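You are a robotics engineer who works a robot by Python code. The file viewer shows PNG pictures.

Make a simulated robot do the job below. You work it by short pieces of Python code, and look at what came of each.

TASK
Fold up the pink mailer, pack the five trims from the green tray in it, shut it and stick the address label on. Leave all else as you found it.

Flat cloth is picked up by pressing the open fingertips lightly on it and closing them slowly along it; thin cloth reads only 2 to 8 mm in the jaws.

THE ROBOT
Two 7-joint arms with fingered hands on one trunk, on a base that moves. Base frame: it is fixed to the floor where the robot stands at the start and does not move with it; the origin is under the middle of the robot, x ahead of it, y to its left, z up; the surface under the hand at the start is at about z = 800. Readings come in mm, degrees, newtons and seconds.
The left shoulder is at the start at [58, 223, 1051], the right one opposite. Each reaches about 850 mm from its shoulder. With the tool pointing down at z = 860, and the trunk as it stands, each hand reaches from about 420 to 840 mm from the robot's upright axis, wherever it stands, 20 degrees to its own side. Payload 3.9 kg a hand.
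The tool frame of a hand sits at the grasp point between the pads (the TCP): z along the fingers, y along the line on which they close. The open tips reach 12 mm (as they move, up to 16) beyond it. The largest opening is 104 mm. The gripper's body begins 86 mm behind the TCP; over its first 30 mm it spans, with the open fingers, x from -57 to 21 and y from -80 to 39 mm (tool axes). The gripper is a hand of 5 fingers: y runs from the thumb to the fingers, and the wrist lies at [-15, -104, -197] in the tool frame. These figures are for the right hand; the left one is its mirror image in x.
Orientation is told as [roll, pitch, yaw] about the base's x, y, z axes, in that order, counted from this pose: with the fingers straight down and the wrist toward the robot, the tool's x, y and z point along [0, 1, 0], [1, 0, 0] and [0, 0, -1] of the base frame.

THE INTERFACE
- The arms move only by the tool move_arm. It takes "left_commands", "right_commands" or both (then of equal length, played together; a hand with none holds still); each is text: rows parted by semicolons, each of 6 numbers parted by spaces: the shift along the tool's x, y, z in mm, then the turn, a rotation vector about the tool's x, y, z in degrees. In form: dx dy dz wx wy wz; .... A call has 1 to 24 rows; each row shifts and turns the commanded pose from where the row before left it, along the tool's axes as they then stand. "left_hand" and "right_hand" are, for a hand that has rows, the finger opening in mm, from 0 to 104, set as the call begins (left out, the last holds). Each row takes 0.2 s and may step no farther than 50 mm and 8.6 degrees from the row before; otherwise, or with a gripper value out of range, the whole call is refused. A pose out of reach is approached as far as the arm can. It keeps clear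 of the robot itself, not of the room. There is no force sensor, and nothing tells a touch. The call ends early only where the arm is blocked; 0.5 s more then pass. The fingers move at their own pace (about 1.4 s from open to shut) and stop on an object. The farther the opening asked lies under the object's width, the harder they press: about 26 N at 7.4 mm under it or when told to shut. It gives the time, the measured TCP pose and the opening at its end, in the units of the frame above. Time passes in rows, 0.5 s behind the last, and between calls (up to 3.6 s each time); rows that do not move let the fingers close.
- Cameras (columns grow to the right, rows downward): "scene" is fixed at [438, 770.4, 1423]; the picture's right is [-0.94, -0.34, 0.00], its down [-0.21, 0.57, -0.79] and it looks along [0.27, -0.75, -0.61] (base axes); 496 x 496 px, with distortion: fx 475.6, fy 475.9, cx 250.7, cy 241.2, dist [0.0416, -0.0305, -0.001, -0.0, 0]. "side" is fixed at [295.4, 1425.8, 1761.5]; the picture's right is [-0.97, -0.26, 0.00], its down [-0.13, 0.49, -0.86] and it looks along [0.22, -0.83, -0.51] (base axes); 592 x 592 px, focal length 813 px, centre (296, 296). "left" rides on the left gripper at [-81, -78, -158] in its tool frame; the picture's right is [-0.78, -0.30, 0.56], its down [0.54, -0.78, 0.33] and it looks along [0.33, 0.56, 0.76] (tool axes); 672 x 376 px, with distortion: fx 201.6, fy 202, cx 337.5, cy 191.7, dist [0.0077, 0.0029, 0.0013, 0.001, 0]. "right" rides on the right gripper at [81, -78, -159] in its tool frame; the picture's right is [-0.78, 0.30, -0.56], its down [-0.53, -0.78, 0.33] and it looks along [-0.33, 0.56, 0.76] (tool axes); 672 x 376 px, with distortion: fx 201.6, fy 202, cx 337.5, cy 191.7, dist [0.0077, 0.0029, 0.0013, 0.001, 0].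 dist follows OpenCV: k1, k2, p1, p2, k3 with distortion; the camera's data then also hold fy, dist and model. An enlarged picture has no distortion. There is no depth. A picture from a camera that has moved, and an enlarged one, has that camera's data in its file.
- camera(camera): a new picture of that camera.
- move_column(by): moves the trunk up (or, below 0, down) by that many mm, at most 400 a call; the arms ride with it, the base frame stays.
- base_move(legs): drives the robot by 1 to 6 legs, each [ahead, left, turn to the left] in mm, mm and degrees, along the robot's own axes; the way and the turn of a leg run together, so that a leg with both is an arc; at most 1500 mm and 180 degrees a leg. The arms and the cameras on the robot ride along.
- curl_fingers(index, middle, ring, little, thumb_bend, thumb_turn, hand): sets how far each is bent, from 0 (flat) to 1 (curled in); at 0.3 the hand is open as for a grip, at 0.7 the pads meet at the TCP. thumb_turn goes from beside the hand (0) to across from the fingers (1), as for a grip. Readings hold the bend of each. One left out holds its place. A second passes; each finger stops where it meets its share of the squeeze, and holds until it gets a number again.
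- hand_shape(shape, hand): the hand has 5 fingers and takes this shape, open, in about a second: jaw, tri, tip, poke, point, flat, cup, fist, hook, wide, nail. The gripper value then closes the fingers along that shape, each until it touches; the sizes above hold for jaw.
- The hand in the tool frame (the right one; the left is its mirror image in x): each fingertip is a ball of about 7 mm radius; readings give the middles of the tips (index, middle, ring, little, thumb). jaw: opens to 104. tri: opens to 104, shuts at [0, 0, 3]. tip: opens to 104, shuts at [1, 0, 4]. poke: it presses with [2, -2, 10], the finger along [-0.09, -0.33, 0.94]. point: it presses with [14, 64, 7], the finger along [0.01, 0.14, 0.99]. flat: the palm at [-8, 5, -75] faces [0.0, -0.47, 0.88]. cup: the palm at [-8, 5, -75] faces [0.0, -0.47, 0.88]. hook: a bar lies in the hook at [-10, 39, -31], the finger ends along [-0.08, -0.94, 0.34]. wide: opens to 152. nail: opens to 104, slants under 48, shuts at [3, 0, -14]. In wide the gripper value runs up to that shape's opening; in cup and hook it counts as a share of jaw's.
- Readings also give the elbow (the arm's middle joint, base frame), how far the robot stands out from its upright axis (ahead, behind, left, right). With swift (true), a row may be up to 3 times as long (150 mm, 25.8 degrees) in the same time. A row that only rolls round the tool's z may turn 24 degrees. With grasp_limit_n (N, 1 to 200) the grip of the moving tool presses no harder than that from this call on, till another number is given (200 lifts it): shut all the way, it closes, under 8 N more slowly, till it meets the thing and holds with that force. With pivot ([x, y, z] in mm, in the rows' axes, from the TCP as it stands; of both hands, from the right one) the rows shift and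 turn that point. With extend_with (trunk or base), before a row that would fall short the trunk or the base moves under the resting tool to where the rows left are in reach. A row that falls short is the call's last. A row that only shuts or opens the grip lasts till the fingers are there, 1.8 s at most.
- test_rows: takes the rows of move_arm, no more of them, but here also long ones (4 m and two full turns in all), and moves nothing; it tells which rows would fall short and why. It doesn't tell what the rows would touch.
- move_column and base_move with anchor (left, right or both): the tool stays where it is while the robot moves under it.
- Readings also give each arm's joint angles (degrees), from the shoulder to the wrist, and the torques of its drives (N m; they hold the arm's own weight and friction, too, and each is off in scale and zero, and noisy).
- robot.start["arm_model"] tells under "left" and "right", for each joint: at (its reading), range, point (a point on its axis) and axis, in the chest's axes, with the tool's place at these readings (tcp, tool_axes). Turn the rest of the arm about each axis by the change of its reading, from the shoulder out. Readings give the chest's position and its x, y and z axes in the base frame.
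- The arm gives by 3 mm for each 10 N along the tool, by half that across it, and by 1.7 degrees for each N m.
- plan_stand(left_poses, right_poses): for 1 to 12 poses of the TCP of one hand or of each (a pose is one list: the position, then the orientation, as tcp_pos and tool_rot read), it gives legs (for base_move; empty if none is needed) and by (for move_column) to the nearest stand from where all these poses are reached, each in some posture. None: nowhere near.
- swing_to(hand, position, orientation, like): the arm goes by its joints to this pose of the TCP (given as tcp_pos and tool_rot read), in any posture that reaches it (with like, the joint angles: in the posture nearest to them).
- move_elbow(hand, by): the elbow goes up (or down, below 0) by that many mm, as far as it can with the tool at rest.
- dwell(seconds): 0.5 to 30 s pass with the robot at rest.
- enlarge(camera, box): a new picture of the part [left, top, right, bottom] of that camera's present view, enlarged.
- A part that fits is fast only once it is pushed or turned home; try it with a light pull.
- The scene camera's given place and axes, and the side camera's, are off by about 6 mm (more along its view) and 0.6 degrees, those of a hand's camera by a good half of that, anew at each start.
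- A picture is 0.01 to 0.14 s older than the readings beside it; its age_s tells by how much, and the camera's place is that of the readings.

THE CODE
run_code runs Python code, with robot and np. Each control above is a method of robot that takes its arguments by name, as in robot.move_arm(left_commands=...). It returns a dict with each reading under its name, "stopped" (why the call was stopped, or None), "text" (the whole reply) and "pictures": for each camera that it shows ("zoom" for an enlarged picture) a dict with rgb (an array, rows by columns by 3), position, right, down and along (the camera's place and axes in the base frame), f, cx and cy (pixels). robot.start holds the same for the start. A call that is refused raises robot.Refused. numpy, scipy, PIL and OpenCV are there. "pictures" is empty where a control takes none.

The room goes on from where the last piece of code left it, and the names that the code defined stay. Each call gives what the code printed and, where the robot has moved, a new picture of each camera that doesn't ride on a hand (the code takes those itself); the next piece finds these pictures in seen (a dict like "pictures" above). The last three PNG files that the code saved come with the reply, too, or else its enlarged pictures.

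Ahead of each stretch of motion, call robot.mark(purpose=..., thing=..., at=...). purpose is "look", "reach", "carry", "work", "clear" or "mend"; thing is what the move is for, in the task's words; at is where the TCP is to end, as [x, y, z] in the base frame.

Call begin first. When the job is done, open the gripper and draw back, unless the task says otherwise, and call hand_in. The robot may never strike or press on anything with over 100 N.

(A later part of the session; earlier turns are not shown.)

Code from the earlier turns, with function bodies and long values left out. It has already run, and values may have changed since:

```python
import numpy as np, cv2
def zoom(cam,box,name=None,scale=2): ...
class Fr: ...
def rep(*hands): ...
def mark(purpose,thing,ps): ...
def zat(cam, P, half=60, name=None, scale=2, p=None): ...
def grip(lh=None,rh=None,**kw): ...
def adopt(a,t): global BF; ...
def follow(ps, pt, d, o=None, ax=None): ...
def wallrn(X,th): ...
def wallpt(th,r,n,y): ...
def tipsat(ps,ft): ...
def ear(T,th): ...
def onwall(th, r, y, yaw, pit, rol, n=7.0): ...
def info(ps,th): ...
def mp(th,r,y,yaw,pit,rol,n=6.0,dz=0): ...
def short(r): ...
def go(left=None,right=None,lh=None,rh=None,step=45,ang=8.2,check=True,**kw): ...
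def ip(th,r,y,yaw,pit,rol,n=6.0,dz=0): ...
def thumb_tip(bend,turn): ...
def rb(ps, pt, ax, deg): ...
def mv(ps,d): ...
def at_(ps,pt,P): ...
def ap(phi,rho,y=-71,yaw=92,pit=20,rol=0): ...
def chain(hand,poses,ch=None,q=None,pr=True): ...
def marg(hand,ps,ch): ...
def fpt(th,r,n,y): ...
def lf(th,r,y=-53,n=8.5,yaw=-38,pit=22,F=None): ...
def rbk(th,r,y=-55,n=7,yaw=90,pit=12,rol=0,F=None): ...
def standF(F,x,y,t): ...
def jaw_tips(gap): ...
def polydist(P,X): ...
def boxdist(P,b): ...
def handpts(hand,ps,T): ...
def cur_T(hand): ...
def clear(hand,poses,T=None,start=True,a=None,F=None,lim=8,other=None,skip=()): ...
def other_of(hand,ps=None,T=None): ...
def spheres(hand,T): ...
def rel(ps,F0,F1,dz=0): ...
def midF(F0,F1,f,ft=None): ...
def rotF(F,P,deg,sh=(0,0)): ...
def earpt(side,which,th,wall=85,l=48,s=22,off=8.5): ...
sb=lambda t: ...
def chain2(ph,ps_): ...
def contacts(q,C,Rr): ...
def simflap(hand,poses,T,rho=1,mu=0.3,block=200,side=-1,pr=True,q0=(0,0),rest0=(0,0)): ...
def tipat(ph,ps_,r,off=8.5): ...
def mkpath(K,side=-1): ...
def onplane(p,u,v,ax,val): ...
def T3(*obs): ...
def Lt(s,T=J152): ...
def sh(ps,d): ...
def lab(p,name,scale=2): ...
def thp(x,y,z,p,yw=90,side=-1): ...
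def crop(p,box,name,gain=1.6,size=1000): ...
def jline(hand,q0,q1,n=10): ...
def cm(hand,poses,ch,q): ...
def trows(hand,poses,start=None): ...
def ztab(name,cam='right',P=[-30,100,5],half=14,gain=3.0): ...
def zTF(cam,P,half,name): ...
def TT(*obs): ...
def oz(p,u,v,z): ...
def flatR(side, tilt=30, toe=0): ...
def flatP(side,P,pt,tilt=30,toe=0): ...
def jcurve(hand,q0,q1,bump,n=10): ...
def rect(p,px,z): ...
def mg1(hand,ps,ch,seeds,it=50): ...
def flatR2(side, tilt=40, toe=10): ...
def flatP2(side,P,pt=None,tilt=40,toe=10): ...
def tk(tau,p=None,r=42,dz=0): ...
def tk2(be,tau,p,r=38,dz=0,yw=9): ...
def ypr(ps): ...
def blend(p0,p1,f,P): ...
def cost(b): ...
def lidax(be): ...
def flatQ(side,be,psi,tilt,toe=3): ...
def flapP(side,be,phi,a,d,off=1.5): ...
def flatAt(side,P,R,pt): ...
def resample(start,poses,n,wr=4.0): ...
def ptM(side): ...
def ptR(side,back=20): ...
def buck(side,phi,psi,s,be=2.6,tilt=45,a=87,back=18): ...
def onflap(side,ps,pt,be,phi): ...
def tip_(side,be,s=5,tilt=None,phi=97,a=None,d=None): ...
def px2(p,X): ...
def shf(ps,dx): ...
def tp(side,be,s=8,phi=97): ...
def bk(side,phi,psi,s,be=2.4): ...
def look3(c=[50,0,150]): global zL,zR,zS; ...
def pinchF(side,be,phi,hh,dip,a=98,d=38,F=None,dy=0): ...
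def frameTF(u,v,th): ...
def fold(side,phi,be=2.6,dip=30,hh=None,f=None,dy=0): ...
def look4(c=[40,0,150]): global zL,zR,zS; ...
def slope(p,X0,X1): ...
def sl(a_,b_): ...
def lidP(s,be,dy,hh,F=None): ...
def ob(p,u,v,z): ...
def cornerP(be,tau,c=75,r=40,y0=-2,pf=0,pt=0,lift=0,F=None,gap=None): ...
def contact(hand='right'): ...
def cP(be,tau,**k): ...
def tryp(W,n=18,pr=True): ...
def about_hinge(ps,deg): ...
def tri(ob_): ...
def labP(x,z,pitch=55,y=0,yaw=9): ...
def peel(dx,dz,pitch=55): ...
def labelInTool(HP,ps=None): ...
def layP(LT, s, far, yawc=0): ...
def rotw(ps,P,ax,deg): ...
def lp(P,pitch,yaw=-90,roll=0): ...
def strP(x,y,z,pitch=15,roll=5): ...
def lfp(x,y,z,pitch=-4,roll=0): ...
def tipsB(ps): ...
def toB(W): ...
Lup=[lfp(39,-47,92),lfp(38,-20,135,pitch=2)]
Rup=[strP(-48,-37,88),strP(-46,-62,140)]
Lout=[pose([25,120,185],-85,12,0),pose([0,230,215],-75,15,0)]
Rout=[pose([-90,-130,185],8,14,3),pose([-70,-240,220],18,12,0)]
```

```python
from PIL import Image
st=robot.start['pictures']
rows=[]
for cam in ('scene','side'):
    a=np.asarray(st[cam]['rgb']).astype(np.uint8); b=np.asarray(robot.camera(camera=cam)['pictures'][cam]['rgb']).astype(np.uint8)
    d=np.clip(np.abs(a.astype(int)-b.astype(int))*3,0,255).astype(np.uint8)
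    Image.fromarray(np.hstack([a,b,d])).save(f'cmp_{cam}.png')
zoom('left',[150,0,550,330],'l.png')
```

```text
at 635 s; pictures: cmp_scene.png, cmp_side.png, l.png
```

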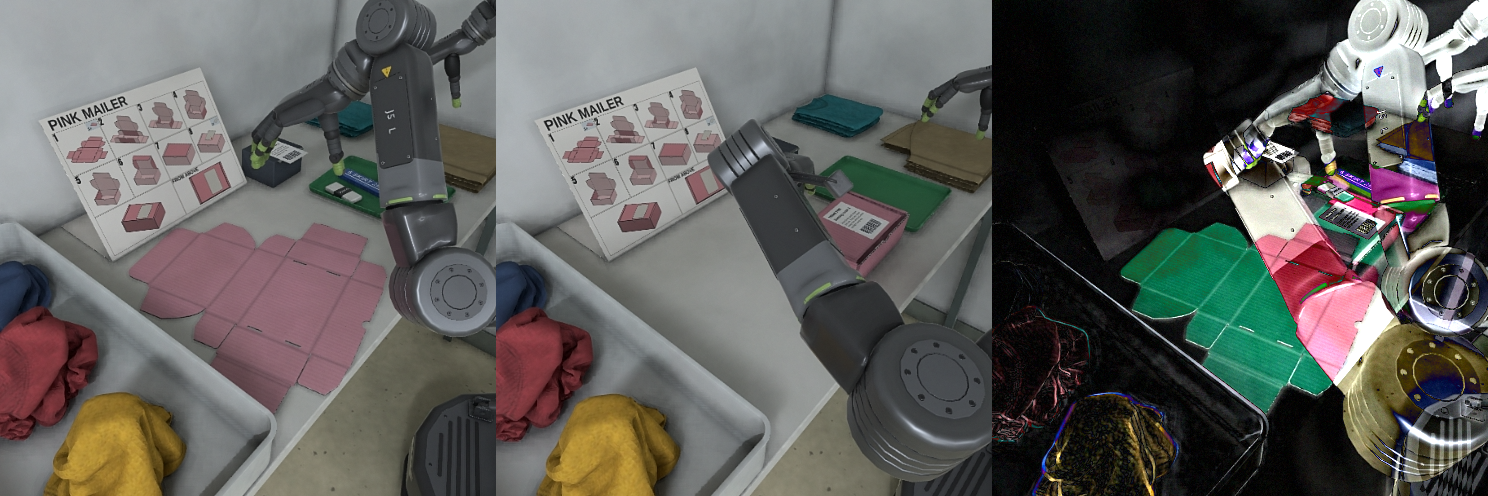

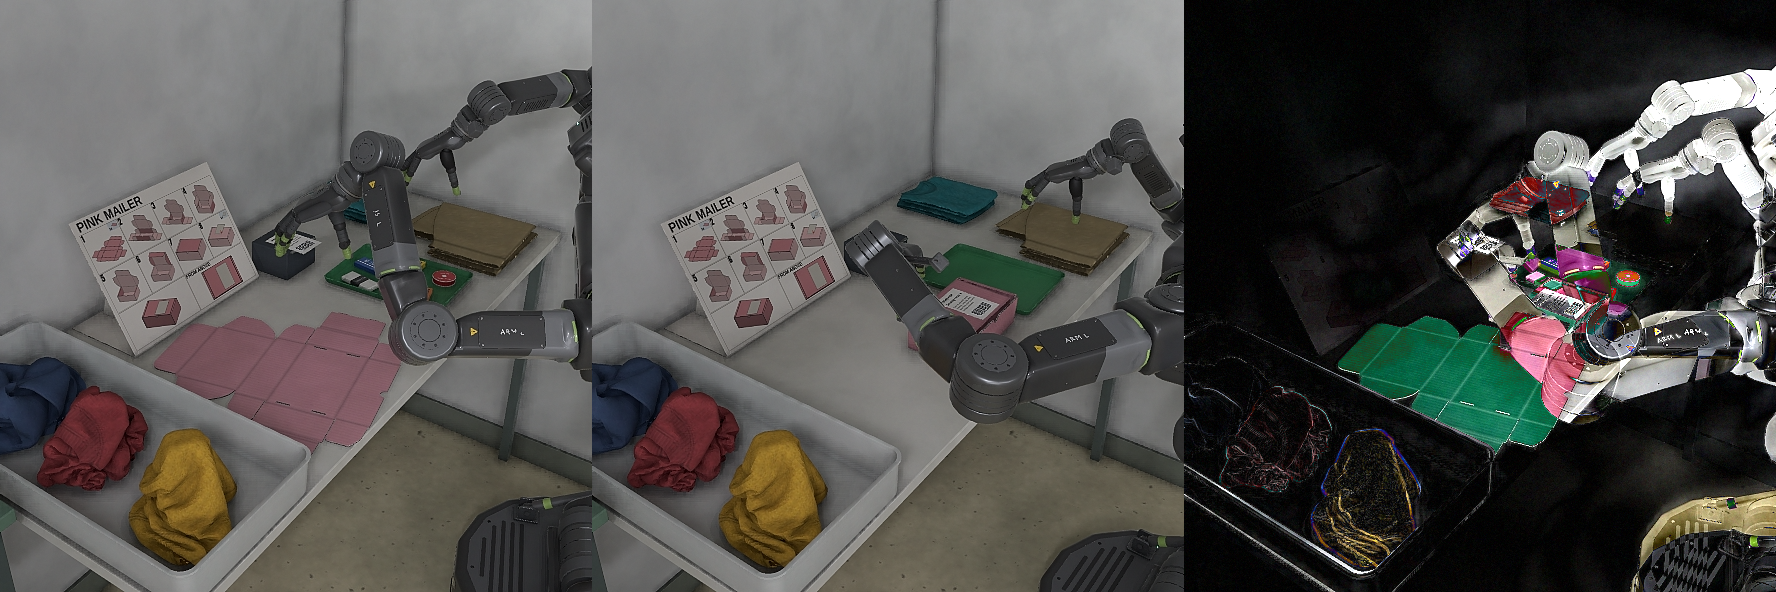

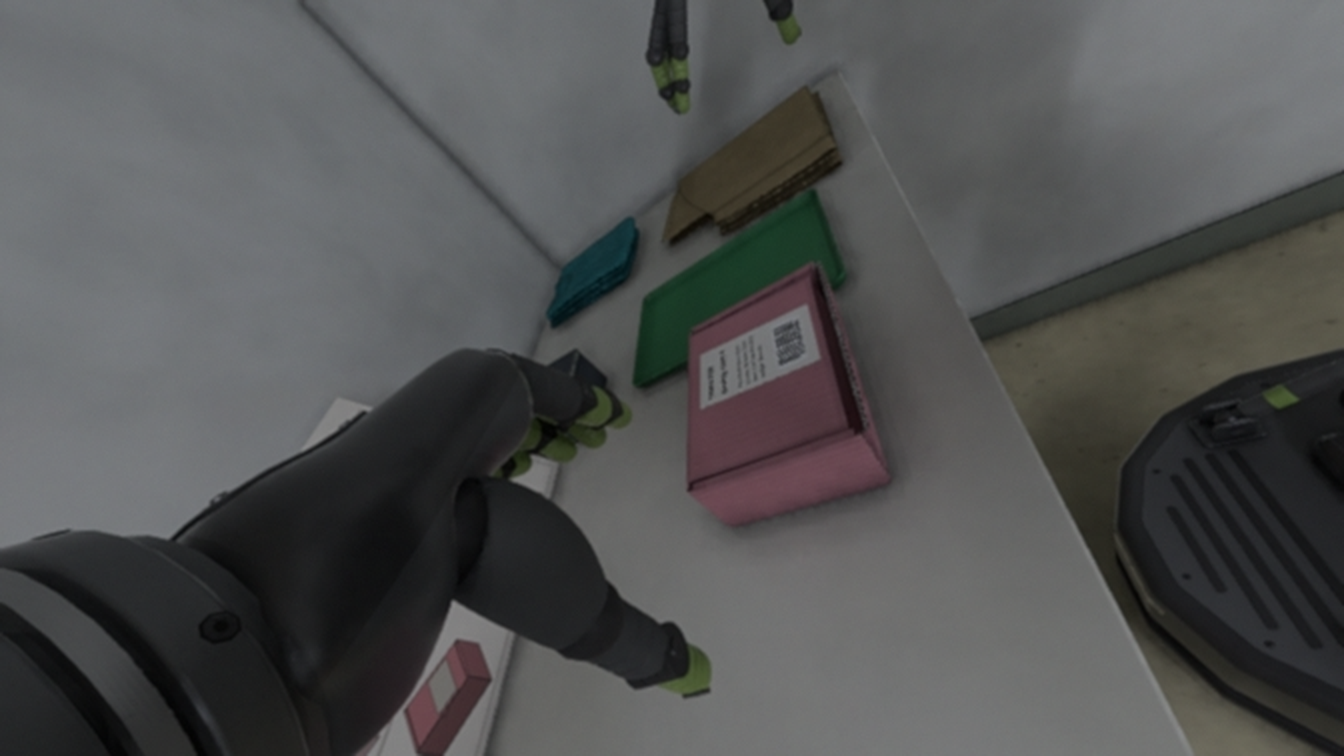

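```python
import cv2
def shift(cam,box):
    a=np.asarray(st[cam]['rgb']).astype(np.float32).mean(2); b=np.asarray(NOW[cam]['rgb']).astype(np.float32).mean(2)
    l,t,r,bo=box
    W=np.eye(2,3,dtype=np.float32)
    try:
        cc,W=cv2.findTransformECC(a[t:bo,l:r].copy(),b[t:bo,l:r].copy(),W,cv2.MOTION_TRANSLATION,(3,200,1e-6),None,3)
    except Exception as e: return None
    P=NOW[cam]; u,v=(l+r)/2,(t+bo)/2
    def onz(u,v,z=860):
        d=np.array(P['along'])+np.array(P['right'])*(u-P['cx'])/P['f']+np.array(P['down'])*(v-P['cy'])/P['f']
        p=np.array(P['position']); return p+d*(z-p[2])/d[2]
    return round(cc,3),W[:,2].round(2),(onz(u+W[0,2],v+W[1,2])-onz(u,v)).round(1)
NOW={c:robot.camera(camera=c)['pictures'][c] for c in ('scene','side')}
for n,cam,bx in [('yellow','scene',[60,385,190,490]),('red','scene',[0,305,100,440]),('bin near corner','side',[150,545,215,590]),('yellow','side',[125,425,240,565]),('red','side',[35,385,150,490]),('blue','side',[0,355,85,450]),('card','side',[70,165,240,350]),('brown','side',[440,235,540,280]),('tray','side',[450,262,478,300])]:
    print(n,cam,shift(cam,bx))
```

```text
yellow scene (0.992, array([-2.8,  1.9], dtype=float32), array([1.9, 3.4, 0. ]))
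red scene (0.988, array([-1.7,  1.2], dtype=float32), array([0.9, 2.5, 0. ]))
bin near corner side (0.998, array([-2.9,  2.1], dtype=float32), array([2.6, 4.4, 0. ]))
yellow side (0.988, array([-2.2,  1.7], dtype=float32), array([ 2. ,  4.3, -0. ]))
red side (0.988, array([-1.2,  0.7], dtype=float32), array([1. , 2.2, 0. ]))
blue side (0.991, array([-0.9,  0.5], dtype=float32), array([ 0.7,  1.7, -0. ]))
card side (0.971, array([-0., -0.], dtype=float32), array([ 0. , -0.1,  0. ]))
brown side (0.975, array([-0.1,  0. ], dtype=float32), array([0.1, 0.1, 0. ]))
tray side (0.962, array([0. , 0.1], dtype=float32), array([-0.1,  0.2,  0. ]))
at 635 s; pictures: none, as the robot has not moved
```

Request:
hand_in()

```text
Handed in.
```

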